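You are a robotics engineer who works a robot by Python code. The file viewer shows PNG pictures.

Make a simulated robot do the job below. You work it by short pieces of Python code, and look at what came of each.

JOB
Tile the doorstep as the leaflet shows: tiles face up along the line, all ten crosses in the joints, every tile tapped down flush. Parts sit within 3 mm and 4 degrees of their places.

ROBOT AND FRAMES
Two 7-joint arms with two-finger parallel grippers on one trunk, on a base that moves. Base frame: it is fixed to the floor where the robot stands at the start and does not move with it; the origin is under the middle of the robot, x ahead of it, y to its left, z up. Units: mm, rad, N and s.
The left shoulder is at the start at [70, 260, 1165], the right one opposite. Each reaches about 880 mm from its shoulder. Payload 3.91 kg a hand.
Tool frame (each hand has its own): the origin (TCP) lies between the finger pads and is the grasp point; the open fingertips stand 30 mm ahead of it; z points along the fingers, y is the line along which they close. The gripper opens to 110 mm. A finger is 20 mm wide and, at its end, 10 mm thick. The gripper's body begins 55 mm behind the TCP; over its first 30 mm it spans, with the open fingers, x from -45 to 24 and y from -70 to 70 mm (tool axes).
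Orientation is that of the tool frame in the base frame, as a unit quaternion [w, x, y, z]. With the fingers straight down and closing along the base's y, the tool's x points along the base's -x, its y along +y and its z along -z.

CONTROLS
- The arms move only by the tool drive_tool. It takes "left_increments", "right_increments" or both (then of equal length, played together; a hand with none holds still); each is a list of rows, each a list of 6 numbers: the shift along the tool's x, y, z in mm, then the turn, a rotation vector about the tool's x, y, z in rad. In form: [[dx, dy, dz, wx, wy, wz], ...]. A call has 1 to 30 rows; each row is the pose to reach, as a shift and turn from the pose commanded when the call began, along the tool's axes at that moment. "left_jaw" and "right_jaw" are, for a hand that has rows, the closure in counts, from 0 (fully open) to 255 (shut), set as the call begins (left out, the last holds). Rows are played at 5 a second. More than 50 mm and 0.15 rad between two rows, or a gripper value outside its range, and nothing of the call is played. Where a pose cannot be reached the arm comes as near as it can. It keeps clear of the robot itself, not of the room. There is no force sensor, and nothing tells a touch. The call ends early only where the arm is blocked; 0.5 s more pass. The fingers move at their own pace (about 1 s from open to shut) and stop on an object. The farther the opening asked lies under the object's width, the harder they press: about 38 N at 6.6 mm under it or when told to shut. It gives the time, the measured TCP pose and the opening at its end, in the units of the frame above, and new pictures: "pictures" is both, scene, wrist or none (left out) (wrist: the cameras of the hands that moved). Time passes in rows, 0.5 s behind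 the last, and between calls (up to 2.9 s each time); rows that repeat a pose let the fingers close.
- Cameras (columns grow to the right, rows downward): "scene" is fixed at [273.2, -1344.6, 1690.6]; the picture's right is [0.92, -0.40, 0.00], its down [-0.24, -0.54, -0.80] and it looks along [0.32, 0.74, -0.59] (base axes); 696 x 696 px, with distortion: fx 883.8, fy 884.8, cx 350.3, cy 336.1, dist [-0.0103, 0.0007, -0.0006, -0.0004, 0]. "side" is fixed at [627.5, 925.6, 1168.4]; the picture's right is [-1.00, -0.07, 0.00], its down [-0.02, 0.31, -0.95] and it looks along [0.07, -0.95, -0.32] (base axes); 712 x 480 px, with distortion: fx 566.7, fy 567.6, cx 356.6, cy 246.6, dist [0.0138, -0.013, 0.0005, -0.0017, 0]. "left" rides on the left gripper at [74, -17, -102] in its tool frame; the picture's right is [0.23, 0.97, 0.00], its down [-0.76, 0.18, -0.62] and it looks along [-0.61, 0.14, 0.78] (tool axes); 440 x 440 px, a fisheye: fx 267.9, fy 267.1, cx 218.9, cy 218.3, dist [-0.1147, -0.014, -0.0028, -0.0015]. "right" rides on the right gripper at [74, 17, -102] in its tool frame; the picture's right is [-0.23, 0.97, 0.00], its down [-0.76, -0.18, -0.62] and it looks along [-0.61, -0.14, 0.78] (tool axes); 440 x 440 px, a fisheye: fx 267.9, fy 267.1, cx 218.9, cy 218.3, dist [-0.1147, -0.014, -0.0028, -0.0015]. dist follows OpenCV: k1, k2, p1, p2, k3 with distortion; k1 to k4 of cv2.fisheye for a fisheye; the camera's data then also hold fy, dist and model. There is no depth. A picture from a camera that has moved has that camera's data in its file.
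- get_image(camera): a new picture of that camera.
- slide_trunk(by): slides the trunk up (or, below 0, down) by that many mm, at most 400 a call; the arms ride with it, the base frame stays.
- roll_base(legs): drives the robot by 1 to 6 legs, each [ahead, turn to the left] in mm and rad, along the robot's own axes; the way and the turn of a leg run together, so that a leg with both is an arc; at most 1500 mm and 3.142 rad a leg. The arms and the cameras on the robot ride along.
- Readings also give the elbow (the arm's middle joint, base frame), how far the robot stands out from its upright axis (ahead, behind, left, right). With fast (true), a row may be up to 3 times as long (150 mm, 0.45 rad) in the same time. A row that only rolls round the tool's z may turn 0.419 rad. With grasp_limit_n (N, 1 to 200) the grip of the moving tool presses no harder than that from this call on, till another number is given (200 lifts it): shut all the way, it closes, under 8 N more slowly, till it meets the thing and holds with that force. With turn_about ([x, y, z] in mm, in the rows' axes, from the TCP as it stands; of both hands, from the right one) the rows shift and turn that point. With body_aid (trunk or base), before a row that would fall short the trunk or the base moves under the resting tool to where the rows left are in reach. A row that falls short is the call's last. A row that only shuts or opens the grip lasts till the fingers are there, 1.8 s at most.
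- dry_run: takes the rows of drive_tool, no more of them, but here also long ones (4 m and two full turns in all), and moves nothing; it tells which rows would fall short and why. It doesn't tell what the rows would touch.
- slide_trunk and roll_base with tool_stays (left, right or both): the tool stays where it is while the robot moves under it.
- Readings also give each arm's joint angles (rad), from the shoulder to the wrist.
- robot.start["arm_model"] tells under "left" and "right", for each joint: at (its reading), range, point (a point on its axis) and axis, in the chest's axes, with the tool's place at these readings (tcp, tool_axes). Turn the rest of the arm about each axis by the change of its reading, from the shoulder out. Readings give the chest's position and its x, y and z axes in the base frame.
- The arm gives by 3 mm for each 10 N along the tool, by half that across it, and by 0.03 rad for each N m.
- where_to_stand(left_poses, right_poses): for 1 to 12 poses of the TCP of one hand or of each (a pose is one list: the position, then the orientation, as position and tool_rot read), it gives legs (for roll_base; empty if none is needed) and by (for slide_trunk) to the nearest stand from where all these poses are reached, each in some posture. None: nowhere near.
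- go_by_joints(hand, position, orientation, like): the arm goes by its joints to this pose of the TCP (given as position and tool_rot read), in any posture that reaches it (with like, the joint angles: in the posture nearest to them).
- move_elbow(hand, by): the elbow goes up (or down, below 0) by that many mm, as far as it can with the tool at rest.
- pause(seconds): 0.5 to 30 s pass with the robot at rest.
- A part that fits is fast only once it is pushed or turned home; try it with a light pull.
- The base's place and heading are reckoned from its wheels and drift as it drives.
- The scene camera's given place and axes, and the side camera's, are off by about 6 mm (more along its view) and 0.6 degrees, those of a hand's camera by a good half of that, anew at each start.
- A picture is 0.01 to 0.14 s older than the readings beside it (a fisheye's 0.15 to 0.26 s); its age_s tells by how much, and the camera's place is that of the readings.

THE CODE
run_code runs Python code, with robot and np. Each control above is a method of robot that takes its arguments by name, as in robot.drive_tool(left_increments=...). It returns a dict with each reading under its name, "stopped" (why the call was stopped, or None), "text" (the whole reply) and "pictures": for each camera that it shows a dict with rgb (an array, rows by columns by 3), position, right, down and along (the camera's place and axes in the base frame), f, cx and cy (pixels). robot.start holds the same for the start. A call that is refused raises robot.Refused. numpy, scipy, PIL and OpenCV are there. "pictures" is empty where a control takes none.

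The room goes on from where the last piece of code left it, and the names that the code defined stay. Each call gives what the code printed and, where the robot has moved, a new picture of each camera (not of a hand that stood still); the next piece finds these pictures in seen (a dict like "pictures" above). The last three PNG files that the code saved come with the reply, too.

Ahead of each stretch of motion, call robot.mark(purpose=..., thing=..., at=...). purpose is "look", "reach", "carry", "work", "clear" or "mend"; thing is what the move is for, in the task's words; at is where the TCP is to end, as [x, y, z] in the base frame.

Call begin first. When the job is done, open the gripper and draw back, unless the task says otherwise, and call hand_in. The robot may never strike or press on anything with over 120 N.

Request:
begin()

```text
The code runs in /workdir/runs/start0.
t: 0.0
left_position: [522.5, 356.6, 1089.7]
left_tool_rot: [0.0, 0.0, 1.0, 0.001]
left_grip_width: 109.9
left_joint angles: [2.283, 0.693, -2.121, 1.682, -1.459, 0.518, 2.438]
left_elbow: [315.4, 481.3, 1354.0]
right_position: [368.0, -120.3, 1081.5]
right_tool_rot: [0.001, 0.0, 1.0, 0.001]
right_grip_width: 110.1
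right_joint angles: [2.072, 0.356, -1.454, 2.29, -1.459, 0.541, -2.721]
right_elbow: [387.8, -363.0, 1343.9]
trunk travel left (down, up): [-675.0, 265.0]
robot x, y, heading: [-2.8, -1.4, -0.005]
stands out: [577.0, 284.0, 564.0, 432.0]
chest position: [-0.1, 0.9, 1165.9]
chest axes: [[1.0, 0.0, -0.0002], [0.0, 1.0, -0.0001], [0.0002, 0.0001, 1.0]]
at 0 s; pictures: scene, right, left, side
```

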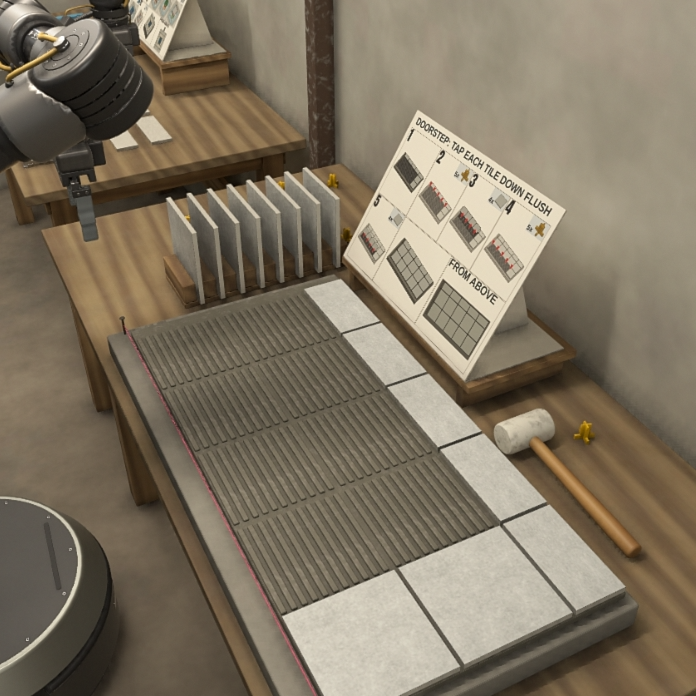

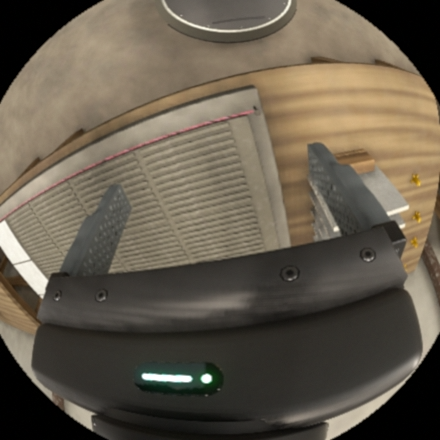

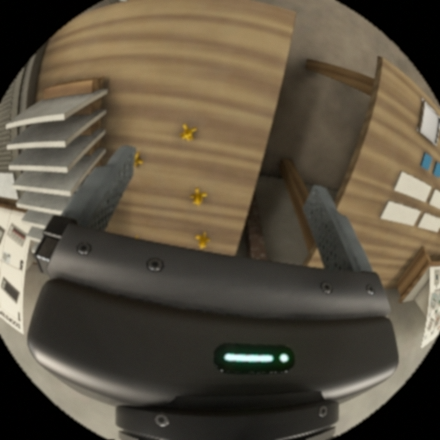

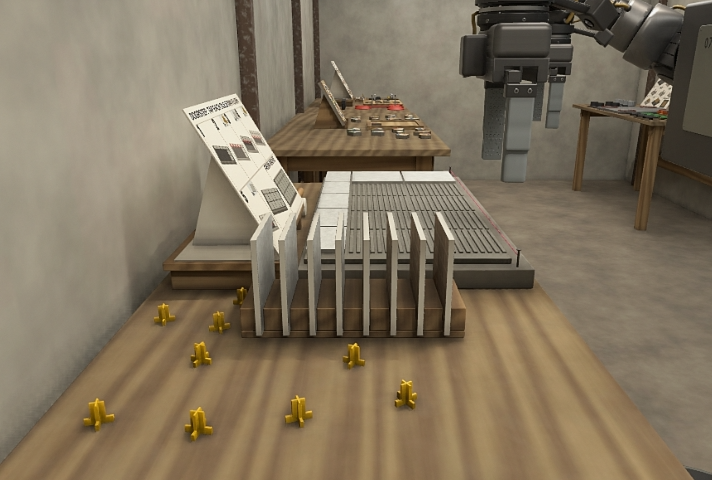

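```python
import cv2, json, os
from PIL import Image
print(robot.start.keys())
for k,v in robot.start['pictures'].items():
    print(k, {a:(b if a!='rgb' else b.shape) for a,b in v.items()})
print(robot.start['arm_model'])
print(robot.start['text'])
S0=robot.start['pictures']
def crop(img,x0,y0,x1,y1,s,name):
    im=Image.fromarray(img[y0:y1,x0:x1]).resize((int((x1-x0)*s),int((y1-y0)*s)),Image.LANCZOS); im.save(name)
crop(S0['scene']['rgb'],330,100,580,400,4,'leaf.png')
crop(S0['side']['rgb'],140,80,550,460,2.6,'side.png')
print(os.getcwd(), os.listdir('.'))
```

```text
dict_keys(['stopped', 'text', 't', 'left_position', 'left_tool_rot', 'left_grip_width', 'left_joint angles', 'left_elbow', 'right_position', 'right_tool_rot', 'right_grip_width', 'right_joint angles', 'right_elbow', 'trunk travel left (down, up)', 'robot x, y, heading', 'stands out', 'chest position', 'chest axes', 'pictures', 'arm_model'])
scene {'position': array([  273.2, -1344.6,  1690.6]), 'right': array([ 0.9175, -0.3977,  0.    ]), 'down': array([-0.2362, -0.5449, -0.8045]), 'along': array([ 0.3199,  0.7382, -0.5939]), 'f': 883.8, 'cx': 350.3, 'cy': 336.1, 'fy': 884.8, 'dist': array([-0.0103,  0.0007, -0.0006, -0.0004,  0.    ]), 'model': 'radial', 'age_s': 0.111, 'rgb': (696, 696, 3)}
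right {'position': array([ 292.8, -103.3, 1182.2]), 'right': array([ 0.2274,  0.9738, -0.0014]), 'down': array([ 0.7622, -0.1771,  0.6228]), 'along': array([ 0.6062, -0.1426, -0.7824]), 'f': 267.9, 'cx': 218.9, 'cy': 218.3, 'fy': 267.1, 'dist': array([-0.1147, -0.014 , -0.0028, -0.0015]), 'model': 'fisheye', 'age_s': 0.218, 'rgb': (440, 440, 3)}
left {'position': array([ 449. ,  339.3, 1192.3]), 'right': array([-2.245e-01,  9.745e-01,  4.000e-04]), 'down': array([0.7634, 0.1757, 0.6217]), 'along': array([ 0.6058,  0.1399, -0.7833]), 'f': 267.9, 'cx': 218.9, 'cy': 218.3, 'fy': 267.1, 'dist': array([-0.1147, -0.014 , -0.0028, -0.0015]), 'model': 'fisheye', 'age_s': 0.182, 'rgb': (440, 440, 3)}
side {'position': array([ 627.5,  925.6, 1168.4]), 'right': array([-0.9976, -0.0698,  0.    ]), 'down': array([-0.022 ,  0.3145, -0.949 ]), 'along': array([ 0.0662, -0.9467, -0.3153]), 'f': 566.7, 'cx': 356.6, 'cy': 246.6, 'fy': 567.6, 'dist': array([ 0.0138, -0.013 ,  0.0005, -0.0017,  0.    ]), 'model': 'radial', 'age_s': 0.058, 'rgb': (480, 712, 3)}
{'left': {'at': [2.28289, 0.69255, -2.12127, 1.68232, -1.45997, 0.51836, 2.43857], 'range': [[-1.15192, 2.96706], [-0.40143, 2.56563], [-2.56563, 2.56563], [0.03491, 2.51327], [-1.46608, 1.46608], [-2.00713, 2.00713], [-3.00197, 3.00197]], 'point': [[69.8, 187.7, 0.1], [69.8, 260.0, 0.1], [135.9, 332.5, 57.2], [313.6, 481.3, 189.2], [492.9, 330.9, 182.3], [522.2, 355.8, 115.0], [522.2, 355.8, 60.0]], 'axis': [[0.0, -1.0, -0.0001], [-0.6536, -0.0001, 0.7568], [-0.5825, -0.6385, -0.5031], [0.3043, 0.4026, -0.8633], [-0.6627, -0.5615, -0.4955], [-0.6464, 0.763, -0.0001], [-0.0001, 0.0, 1.0]], 'slides': [False, False, False, False, False, False, False], 'tcp': [522.3, 355.8, -75.0], 'tool_axes': [[-1.0, 0.0002, -0.0001], [0.0002, 1.0, 0.0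], [0.0001, 0.0, -1.0]]}, 'right': {'at': [2.07188, 0.35675, -1.45456, 2.28935, -1.45997, 0.54175, -2.72114], 'range': [[-1.15192, 2.96706], [-0.40143, 2.56563], [-2.56563, 2.56563], [0.03491, 2.51327], [-1.46608, 1.46608], [-2.00713, 2.00713], [-3.00197, 3.00197]], 'point': [[69.8, -187.9, 0.1], [69.8, -260.3, 0.1], [163.1, -299.9, 51.2], [388.4, -363.6, 178.8], [330.6, -136.8, 172.9], [367.1, -120.4, 106.5], [367.1, -120.4, 51.5]], 'axis': [[0.0, -1.0, -0.0001], [0.4806, 0.0001, -0.8769], [0.8217, -0.3493, 0.4503], [-0.5129, -0.1088, 0.8515], [0.7821, 0.3496, 0.5157], [-0.4084, 0.9128, 0.0005], [0.0, 0.0006, -1.0]], 'slides': [False, False, False, False, False, False, False], 'tcp': [367.1, -120.3, -83.5], 'tool_axes': [[-1.0, -0.0003, 0.0], [-0.0003, 1.0, 0.0006], [0.0, 0.0006, -1.0]]}}
t: 0.0
left_position: [522.5, 356.6, 1089.7]
left_tool_rot: [0.0, 0.0, 1.0, 0.001]
left_grip_width: 109.9
left_joint angles: [2.283, 0.693, -2.121, 1.682, -1.459, 0.518, 2.438]
left_elbow: [315.4, 481.3, 1354.0]
right_position: [368.0, -120.3, 1081.5]
right_tool_rot: [0.001, 0.0, 1.0, 0.001]
right_grip_width: 110.1
right_joint angles: [2.072, 0.356, -1.454, 2.29, -1.459, 0.541, -2.721]
right_elbow: [387.8, -363.0, 1343.9]
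trunk travel left (down, up): [-675.0, 265.0]
robot x, y, heading: [-2.8, -1.4, -0.005]
stands out: [577.0, 284.0, 564.0, 432.0]
chest position: [-0.1, 0.9, 1165.9]
chest axes: [[1.0, 0.0, -0.0002], [0.0, 1.0, -0.0001], [0.0002, 0.0001, 1.0]]
/workdir/runs/start0 ['now.json', '.link', 'leaf.png', '.new', '.mark', '.shown', 'printed.txt', 'pics', 'side.png']
at 0 s; pictures: leaf.png, side.png
```

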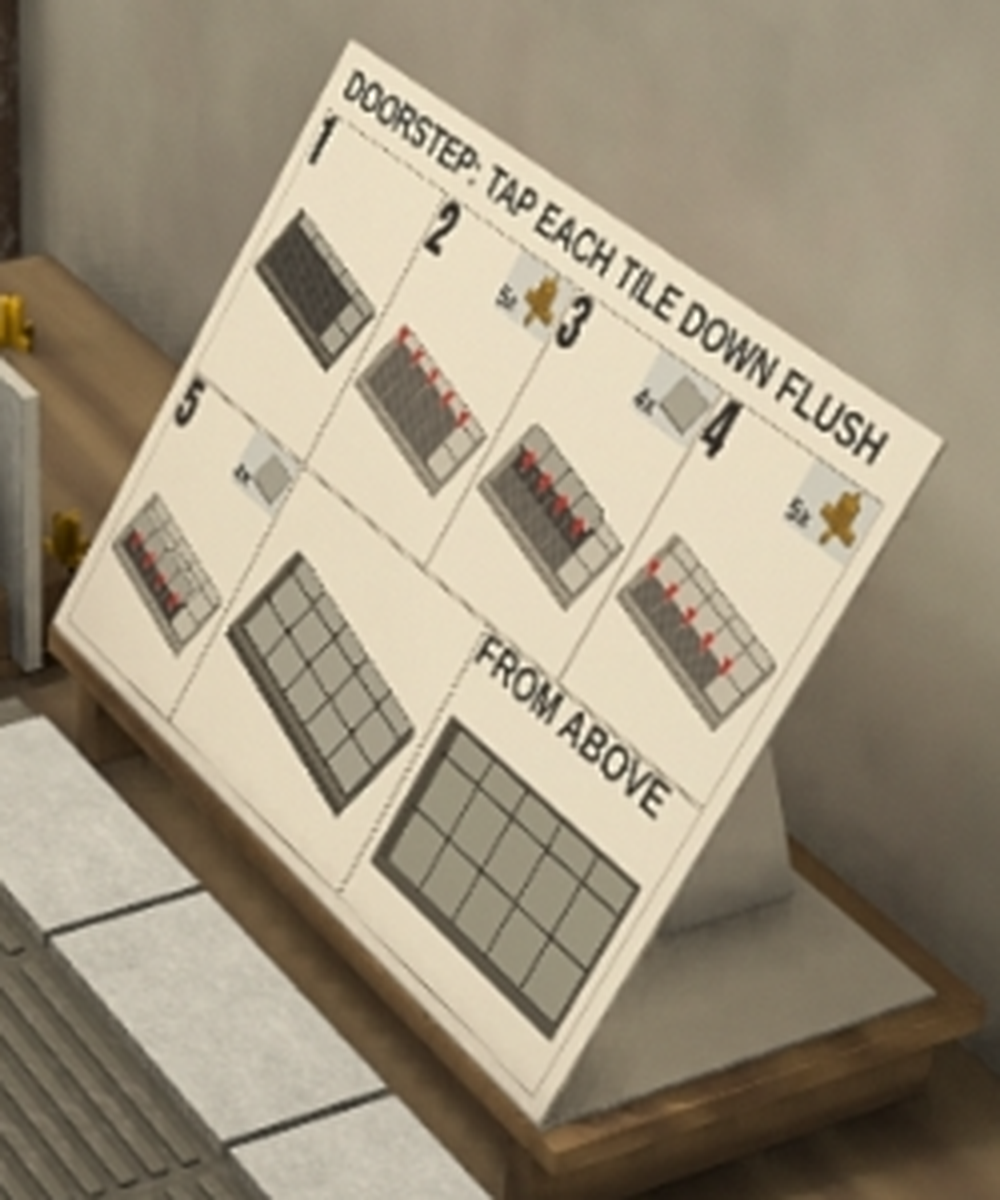

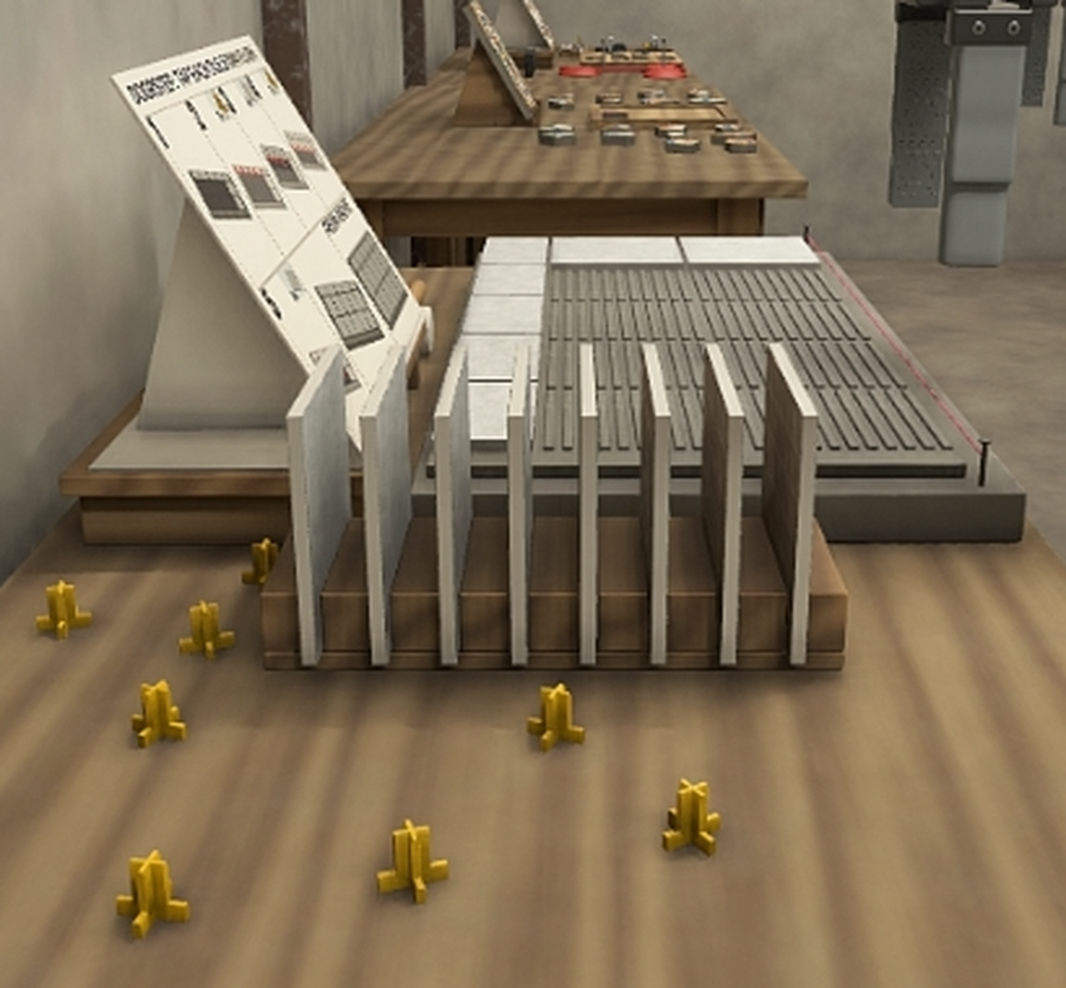

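```python
sc=S0['scene']['rgb']
src=np.float32([[330+351/4,100+39/4],[330+945/4,100+439/4],[330+542/4,100+1128/4],[330+50/4,100+620/4]])-0.5
dst=np.float32([[0,0],[1400,0],[1400,1000],[0,1000]])
H=cv2.getPerspectiveTransform(src,dst)
Image.fromarray(cv2.warpPerspective(sc,H,(1400,1000),flags=cv2.INTER_CUBIC)).save('leaf.png')
crop(sc,100,140,400,420,4,'a.png')
crop(sc,400,370,696,696,3.5,'b.png')
print(os.listdir('pics'))
```

```text
['001_scene.png', '001_right.png', '000_scene.png', '000_left.json', '001_right.json', '000_left.png', '000_scene.json', '001_side.png', '001_side.json', '000_right.png', '001_left.png', '001_left.json', '000_side.json', '001_scene.json', '000_right.json', '000_side.png']
at 0 s; pictures: leaf.png, a.png, b.png
```

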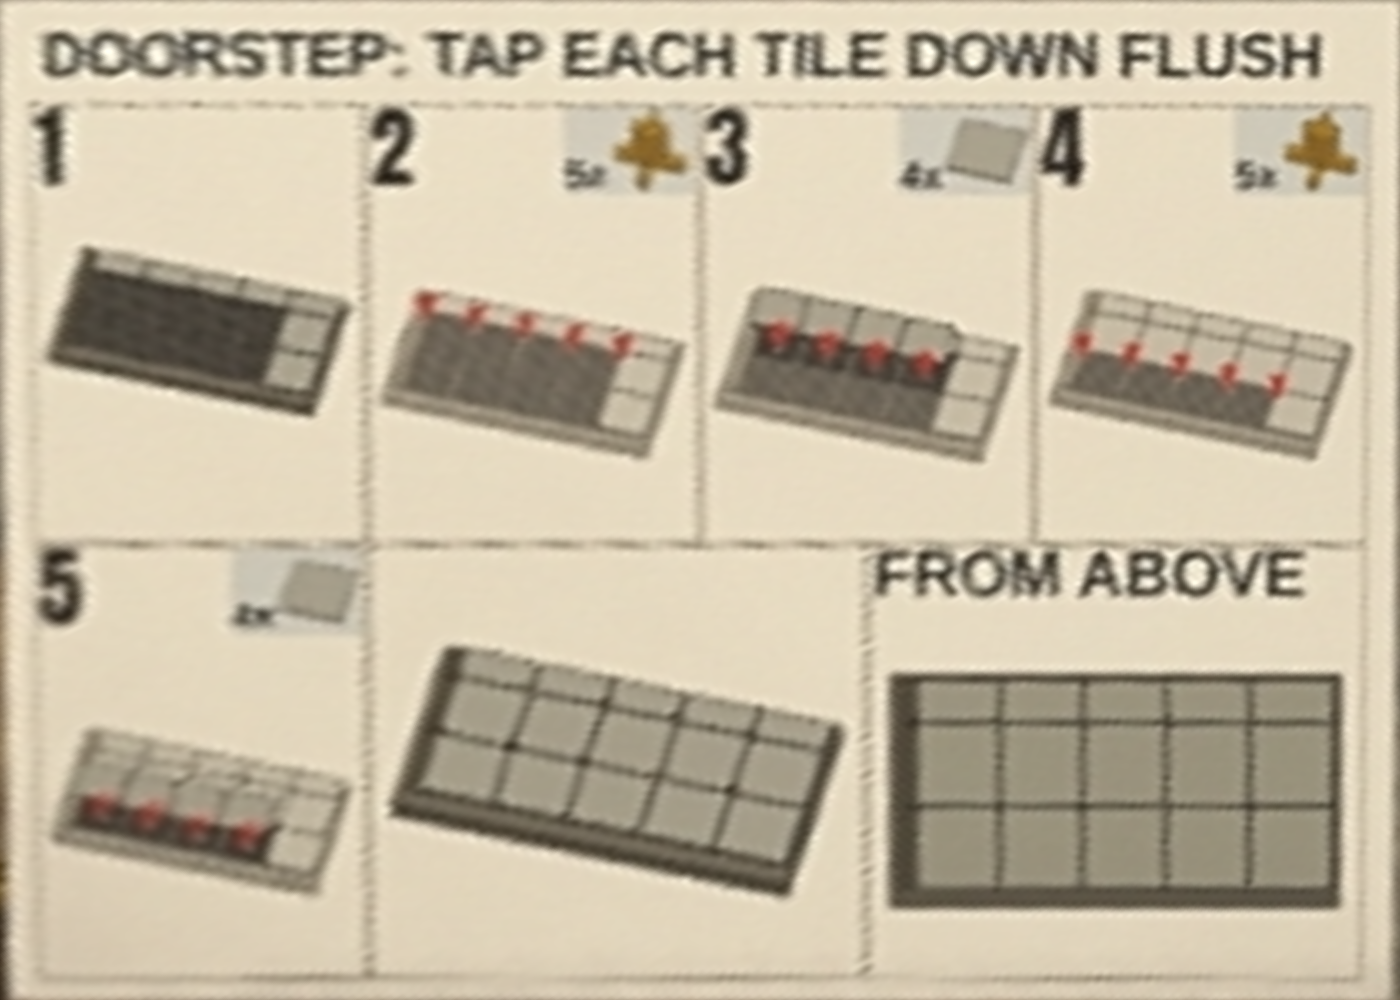

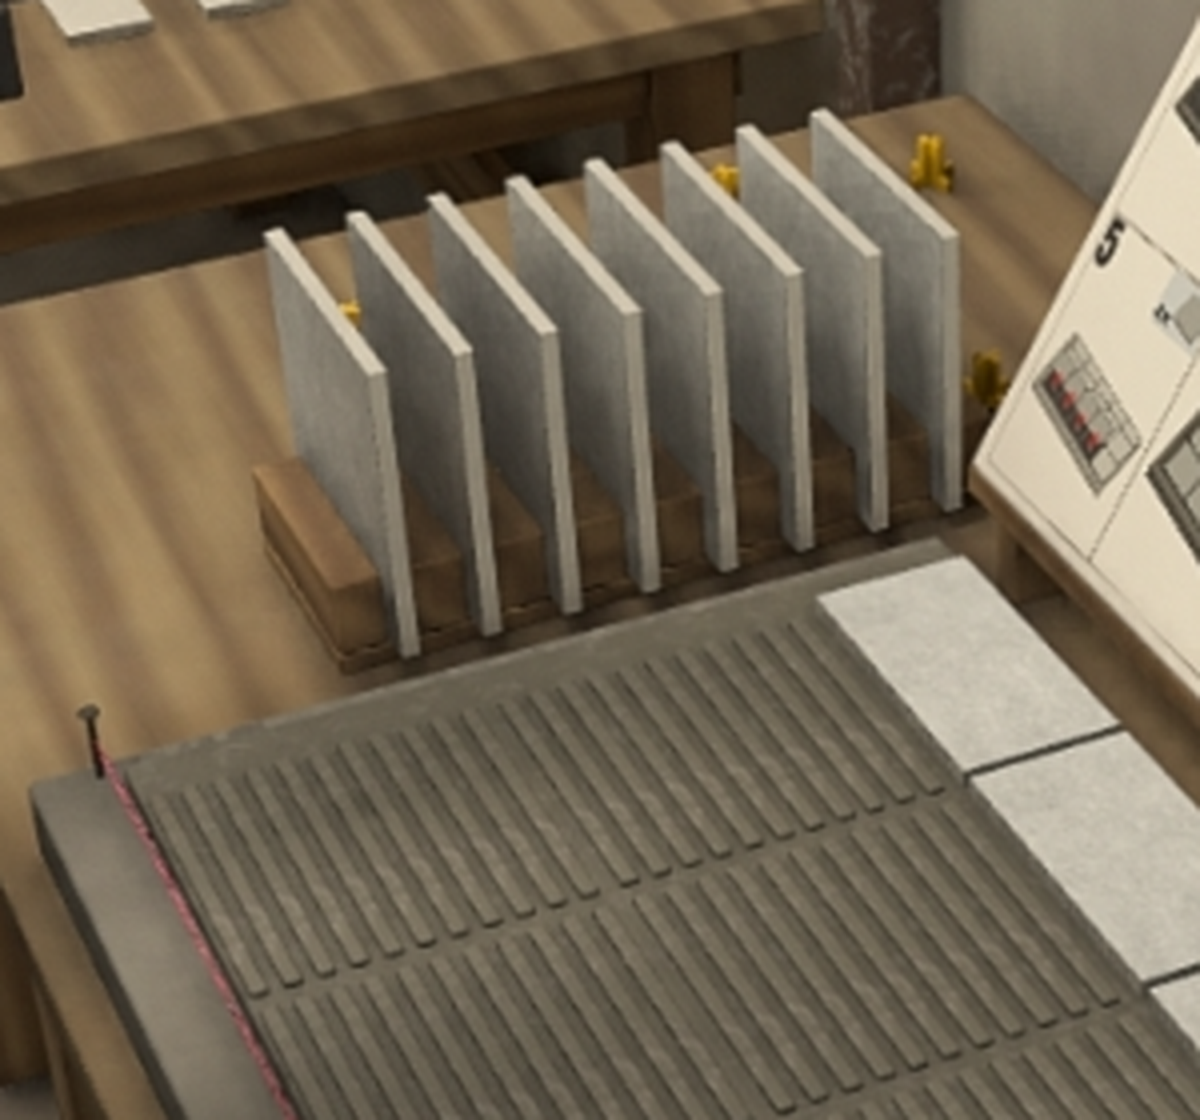

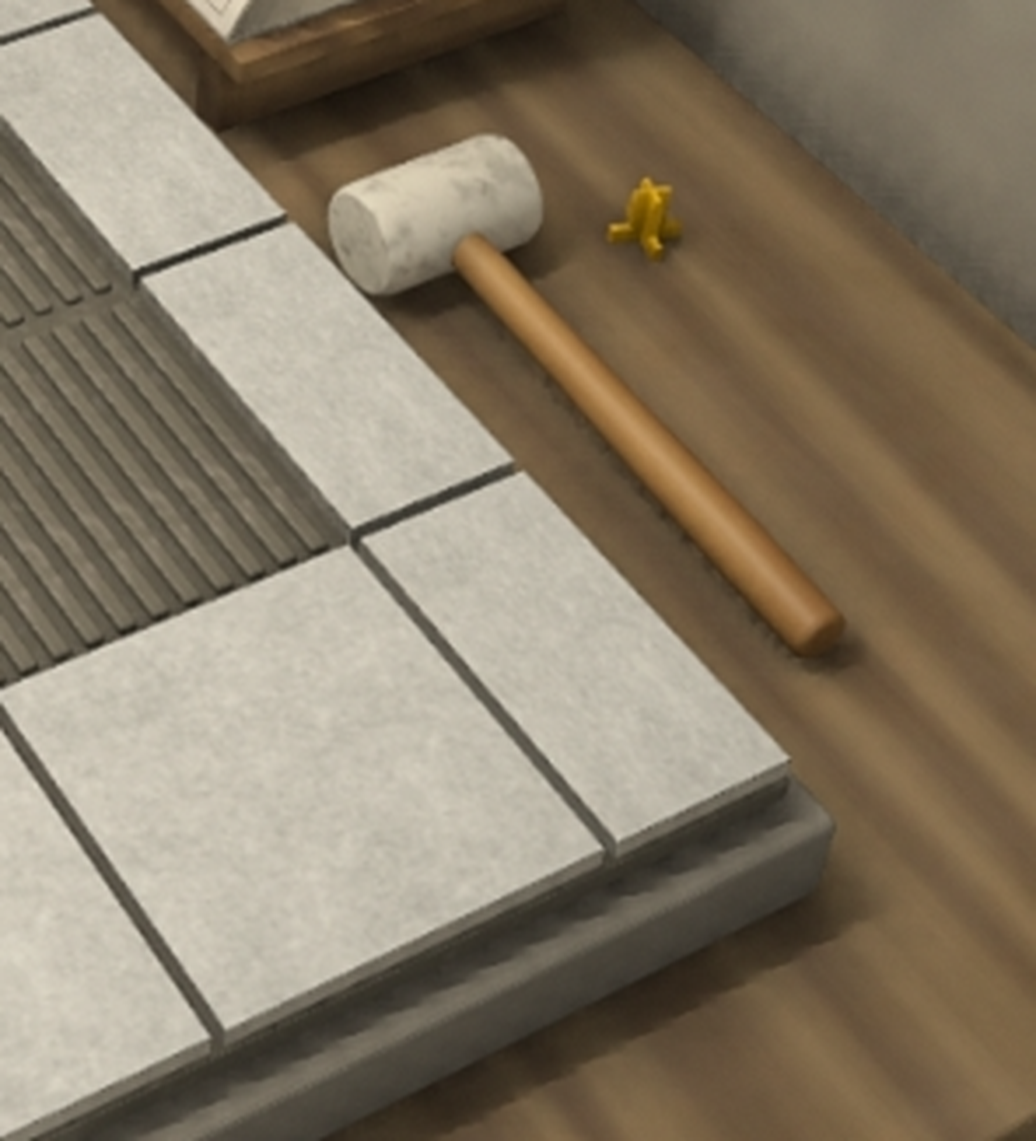

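```python
from scipy.spatial.transform import Rotation as Rot
from scipy.optimize import least_squares
np.set_printoptions(precision=2,suppress=True,linewidth=160)
def camR(c):
    R=np.array([c['right'],c['down'],c['along']],float)
    u,s,vt=np.linalg.svd(R); return u@vt
def proj(c,P):
    P=np.atleast_2d(np.asarray(P,float)); Q=(P-c['position'])@camR(c).T
    d=c['dist']
    if c['model']=='fisheye':
        r=np.hypot(Q[:,0],Q[:,1]); th=np.arctan2(r,Q[:,2]); t2=th*th
        td=th*(1+d[0]*t2+d[1]*t2**2+d[2]*t2**3+d[3]*t2**4); r=np.maximum(r,1e-9)
        x=td*Q[:,0]/r; y=td*Q[:,1]/r
    else:
        a=Q[:,0]/Q[:,2]; b=Q[:,1]/Q[:,2]; r2=a*a+b*b
        k=1+d[0]*r2+d[1]*r2**2+d[4]*r2**3
        x=a*k+2*d[2]*a*b+d[3]*(r2+2*a*a); y=b*k+d[2]*(r2+2*b*b)+2*d[3]*a*b
    return np.c_[c['f']*x+c['cx'],c['fy']*y+c['cy']]
def ray(c,uv):
    uv=np.atleast_2d(np.asarray(uv,float)); K=np.array([[c['f'],0,c['cx']],[0,c['fy'],c['cy']],[0,0,1]])
    if c['model']=='fisheye':
        x=(uv[:,0]-c['cx'])/c['f']; y=(uv[:,1]-c['cy'])/c['fy']; td=np.maximum(np.hypot(x,y),1e-9); th=td.copy(); d=c['dist']
        for _ in range(30):
            t2=th*th; f=th*(1+d[0]*t2+d[1]*t2**2+d[2]*t2**3+d[3]*t2**4)-td
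            df=1+3*d[0]*t2+5*d[1]*t2**2+7*d[2]*t2**3+9*d[3]*t2**4; th=th-f/df
        v=np.c_[np.sin(th)*x/td,np.sin(th)*y/td,np.cos(th)]
    else:
        p=cv2.undistortPoints(uv[:,None,:],K,np.array(c['dist']))[:,0]; v=np.c_[p,np.ones(len(p))]
        v/=np.linalg.norm(v,axis=1)[:,None]
    return v@camR(c)
def onz(c,uv,z):
    r=ray(c,uv); t=(z-c['position'][2])/r[:,2]; return c['position']+r*t[:,None]
def tri(obs):
    A=np.zeros((3,3));b=np.zeros(3)
    for c,uv in obs:
        r=ray(c,uv)[0]; M=np.eye(3)-np.outer(r,r); A+=M; b+=M@c['position']
    p=np.linalg.solve(A,b); return p,[ (proj(c,p)[0]-uv).round(1).tolist() for c,uv in obs]
def zoom(img,cx,cy,hw,hh,s,name=None,pts=None,grid=10,gain=None):
    x0=int(round(cx-hw));y0=int(round(cy-hh)); W=int(2*hw);Hh=int(2*hh)
    M=np.float32([[s,0,-(x0-0.5)*s-0.5],[0,s,-(y0-0.5)*s-0.5]])
    im=cv2.warpAffine(img.astype(np.float32),M,(int(W*s),int(Hh*s)),flags=cv2.INTER_CUBIC)
    if gain is not None:
        lo,hi=np.percentile(im,[1,99.5]); im=(im-lo)/(hi-lo)*255
    im=np.clip(im,0,255).astype(np.uint8).copy()
    f=lambda u,v:(int(round((u-x0+0.5)*s-0.5)),int(round((v-y0+0.5)*s-0.5)))
    if grid:
        for u in range((x0//grid+1)*grid,x0+W,grid):
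            p=f(u,y0); cv2.line(im,(p[0],0),(p[0],8),(0,255,255),1); cv2.putText(im,str(u),(p[0]-12,20),0,0.38,(0,255,255),1)
        for v in range((y0//grid+1)*grid,y0+Hh,grid):
            p=f(x0,v); cv2.line(im,(0,p[1]),(8,p[1]),(0,255,255),1); cv2.putText(im,str(v),(10,p[1]+4),0,0.38,(0,255,255),1)
    if pts is not None:
        for u,v in pts: cv2.drawMarker(im,f(u,v),(255,0,0),cv2.MARKER_CROSS,9,1)
    if name: Image.fromarray(im).save(name)
    return im
def avg(cam,n=8):
    L=[robot.get_image(camera=cam) for _ in range(n)]
    L=[l['pictures'][cam] for l in L]
    c=dict(L[-1]); c['rgb']=np.mean([l['rgb'].astype(np.float32) for l in L],0); c['sd']=np.std([l['rgb'].astype(np.float32) for l in L],0).mean()
    return c
r=robot.get_image(camera='scene'); print(r.keys(), r['text'])
A0={k:avg(k,6) for k in ['scene','side','left','right']}
print({k:v['sd'] for k,v in A0.items()})
sc=A0['scene'];sd=A0['side']
print(tri([(sc,(121.5,318)),(sd,(518.5,250))]))
print(tri([(sc,(340.5,279)),(sd,(316,249))]))
print(tri([(sc,(168,198)),(sd,(450,239))]))
print(tri([(sc,(193.5,232.5)),(sd,(439,212))]))
print(tri([(sc,(305,168)),(sd,(253,239))]))
print(tri([(sc,(337,198.5)),(sd,(270,212))]))
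zoom(sd['rgb'],420,240,130,80,5,'a.png')
zoom(A0['left']['rgb'],140,150,140,130,4,'b.png',grid=20)
zoom(A0['right']['rgb'],220,170,220,110,3,'c.png',grid=20)
```

```text
dict_keys(['stopped', 'text', 'taken', 'pictures']) taken
{'scene': np.float32(0.66343045), 'side': np.float32(0.66260195), 'left': np.float32(1.7257261), 'right': np.float32(3.9498441)}
(array([400.93, -79.62, 833.92]), [[-1.0, 0.0], [-0.9, 0.0]])
(array([ 784.8 , -103.97,  822.57]), [[-3.5, 2.4], [-3.5, -1.9]])
(array([547.9 , 141.35, 921.88]), [[-0.1, 0.0], [-0.2, -0.0]])
(array([555.21,  -5.02, 923.28]), [[-0.9, 0.3], [-1.0, -0.2]])
(array([829.16, 160.99, 921.07]), [[0.4, -0.4], [0.7, 0.5]])
(array([836.31,  14.9 , 922.33]), [[0.4, -0.4], [0.5, 0.4]])
at 0 s; pictures: a.png, b.png, c.png
```

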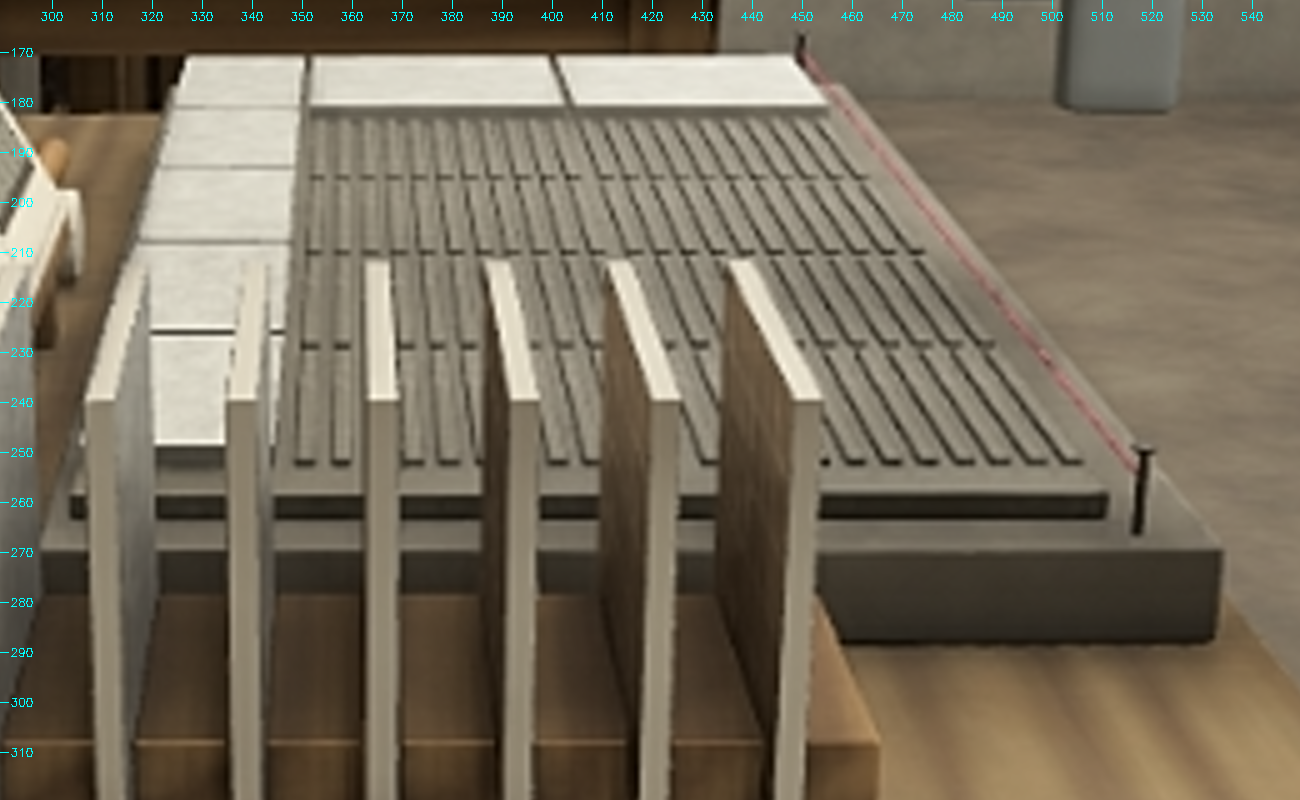

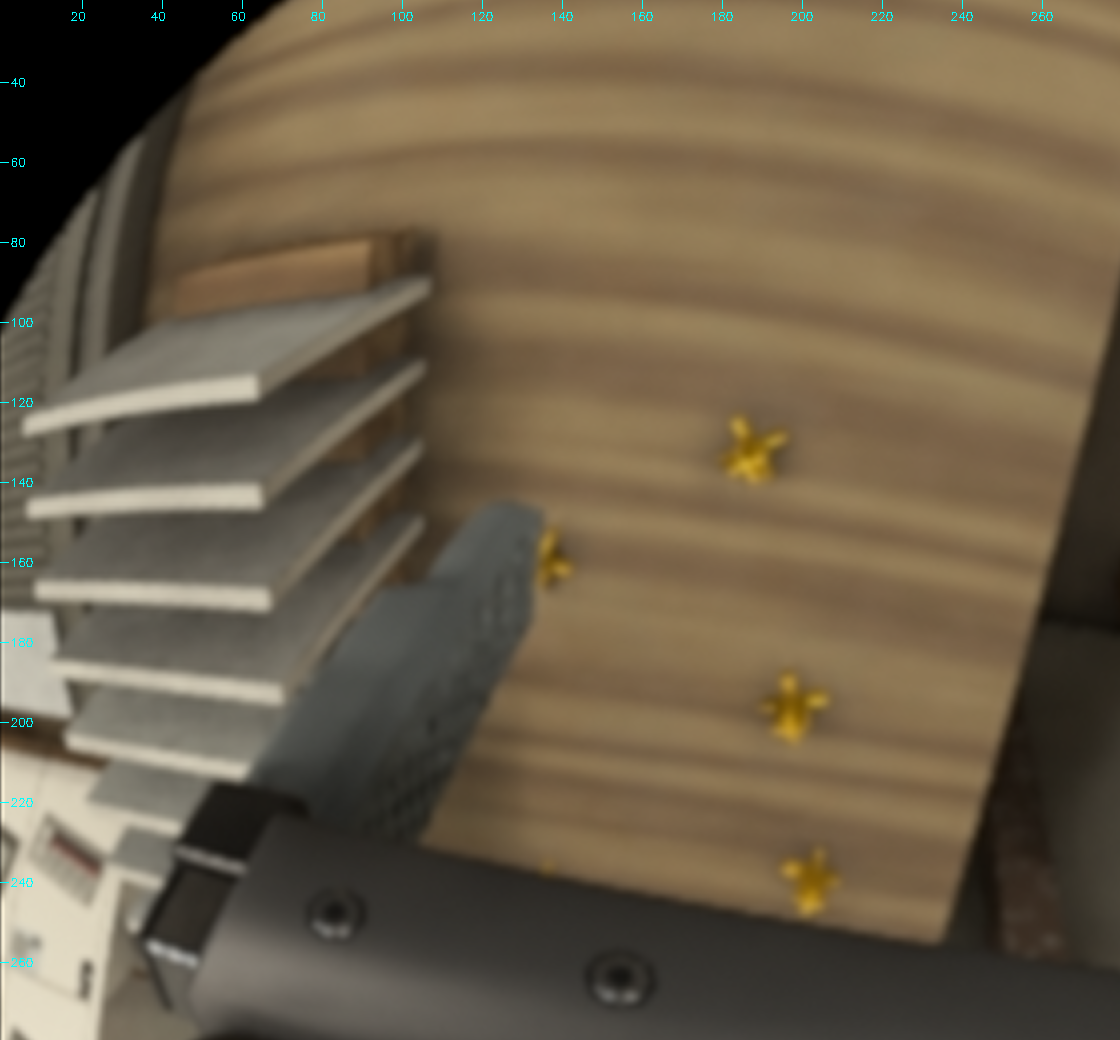

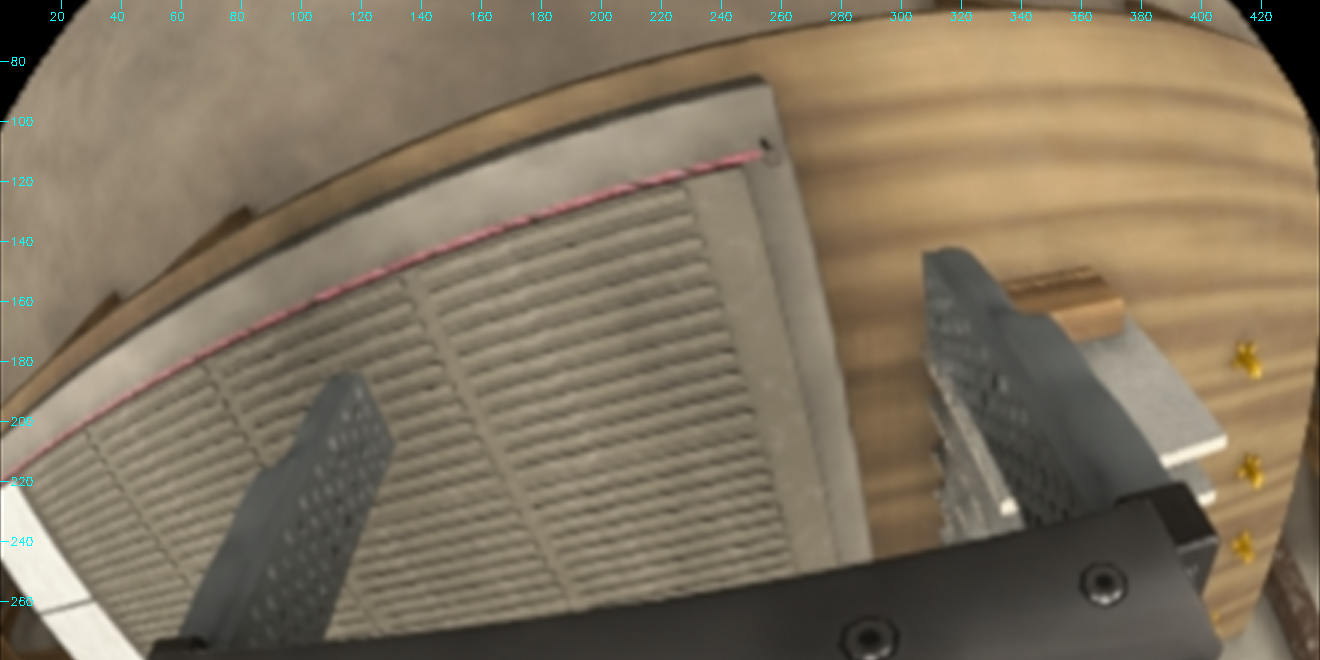

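```python
zoom(sc['rgb'],400,360,110,100,6,'a.png')
zoom(sc['rgb'],530,560,130,110,5,'b.png')
zoom(sc['rgb'],350,610,130,90,5,'c.png')
```

```text
at 0 s; pictures: a.png, b.png, c.png
```

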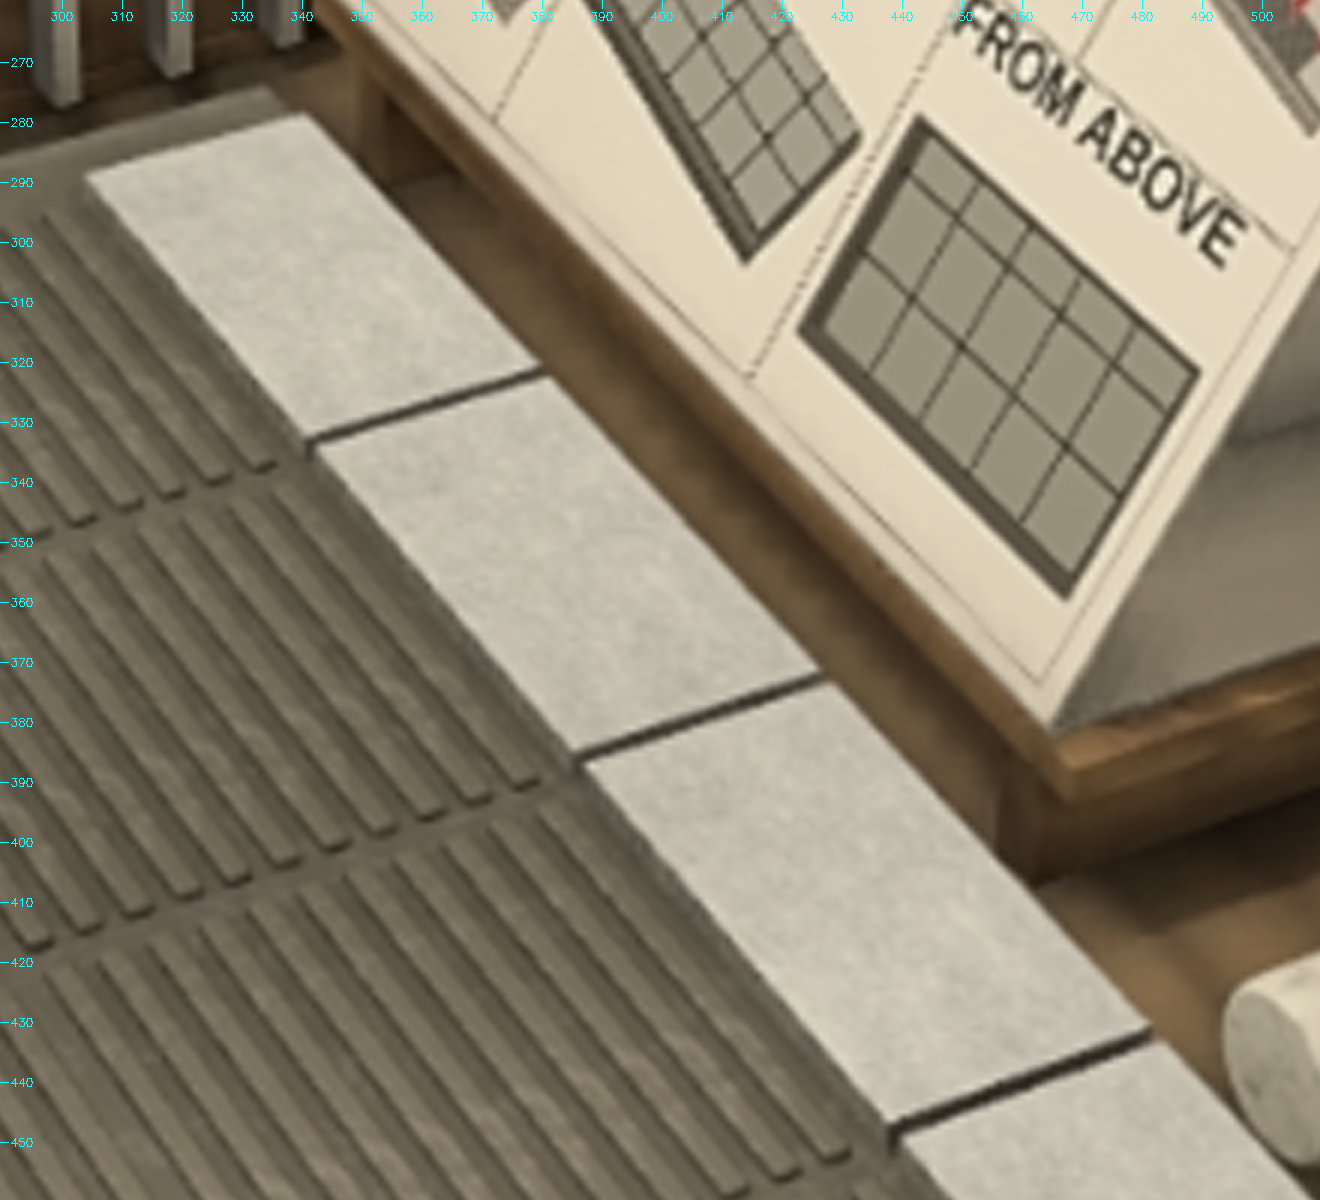

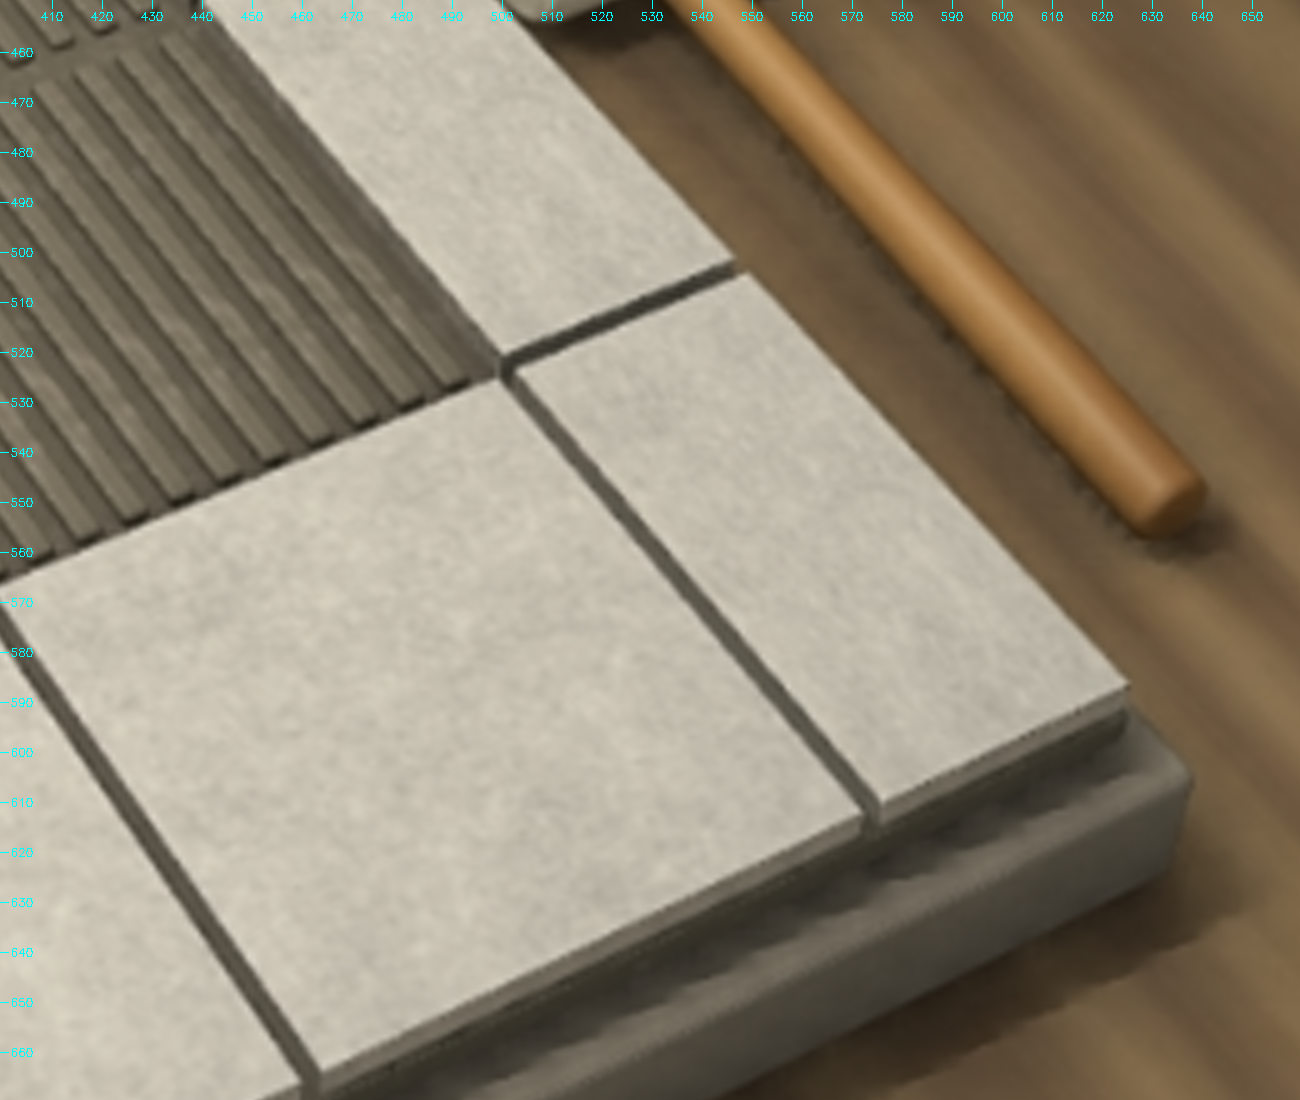

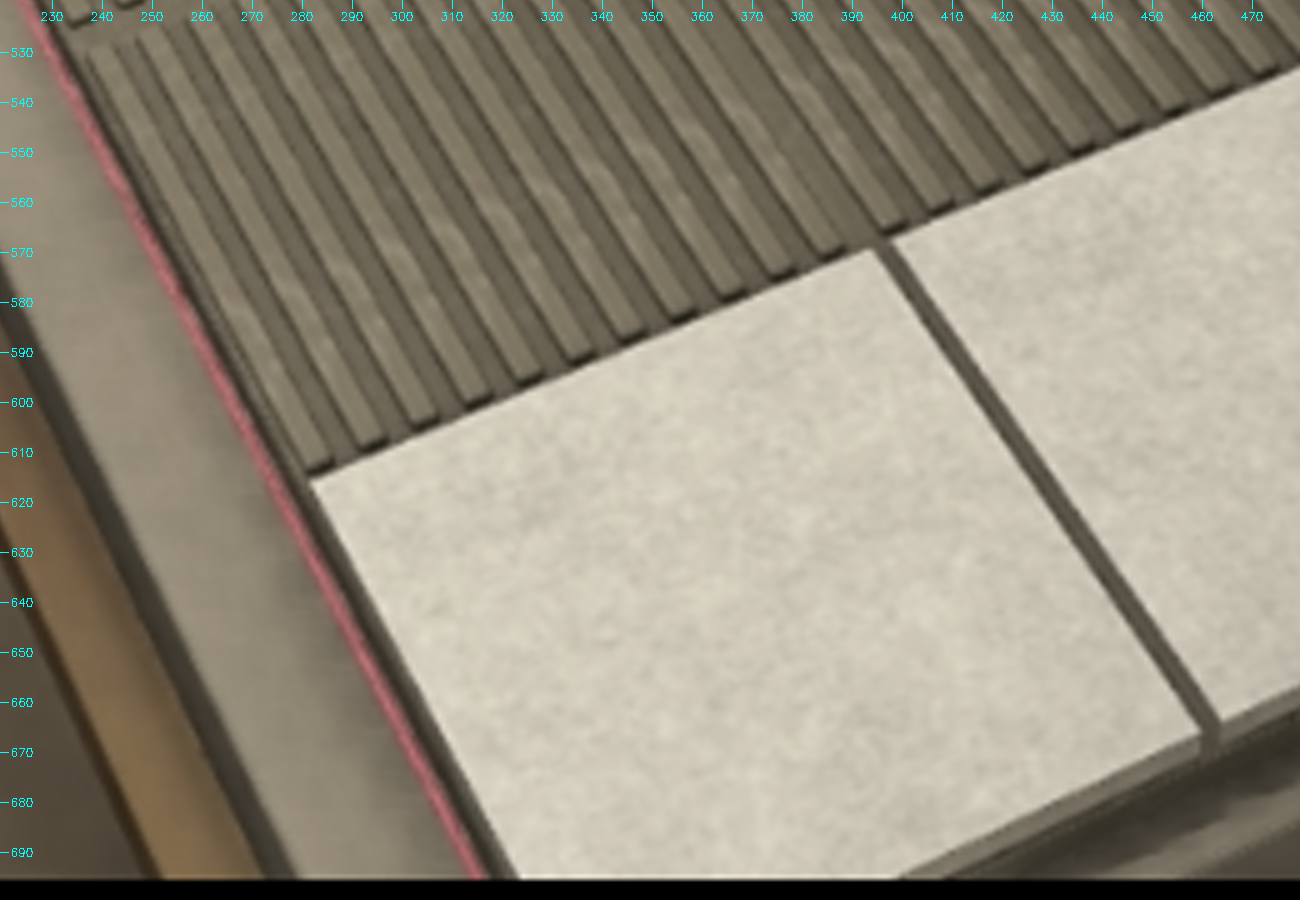

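```python
a=[zoom(sd['rgb'],u,v,22,22,9,grid=10) for u,v in [(98,414),(198,423),(298,411),(406,393),(353,355),(201,354),(219,322),(164,314),(241,296)]]
Image.fromarray(np.vstack([np.hstack(a[i:i+3]) for i in (0,3,6)])).save('a.png')
zoom(sc['rgb'],584,432,22,22,16,'b.png')
zoom(sc['rgb'],190,300,100,110,5,'c.png')
```

```text
at 0 s; pictures: a.png, b.png, c.png
```

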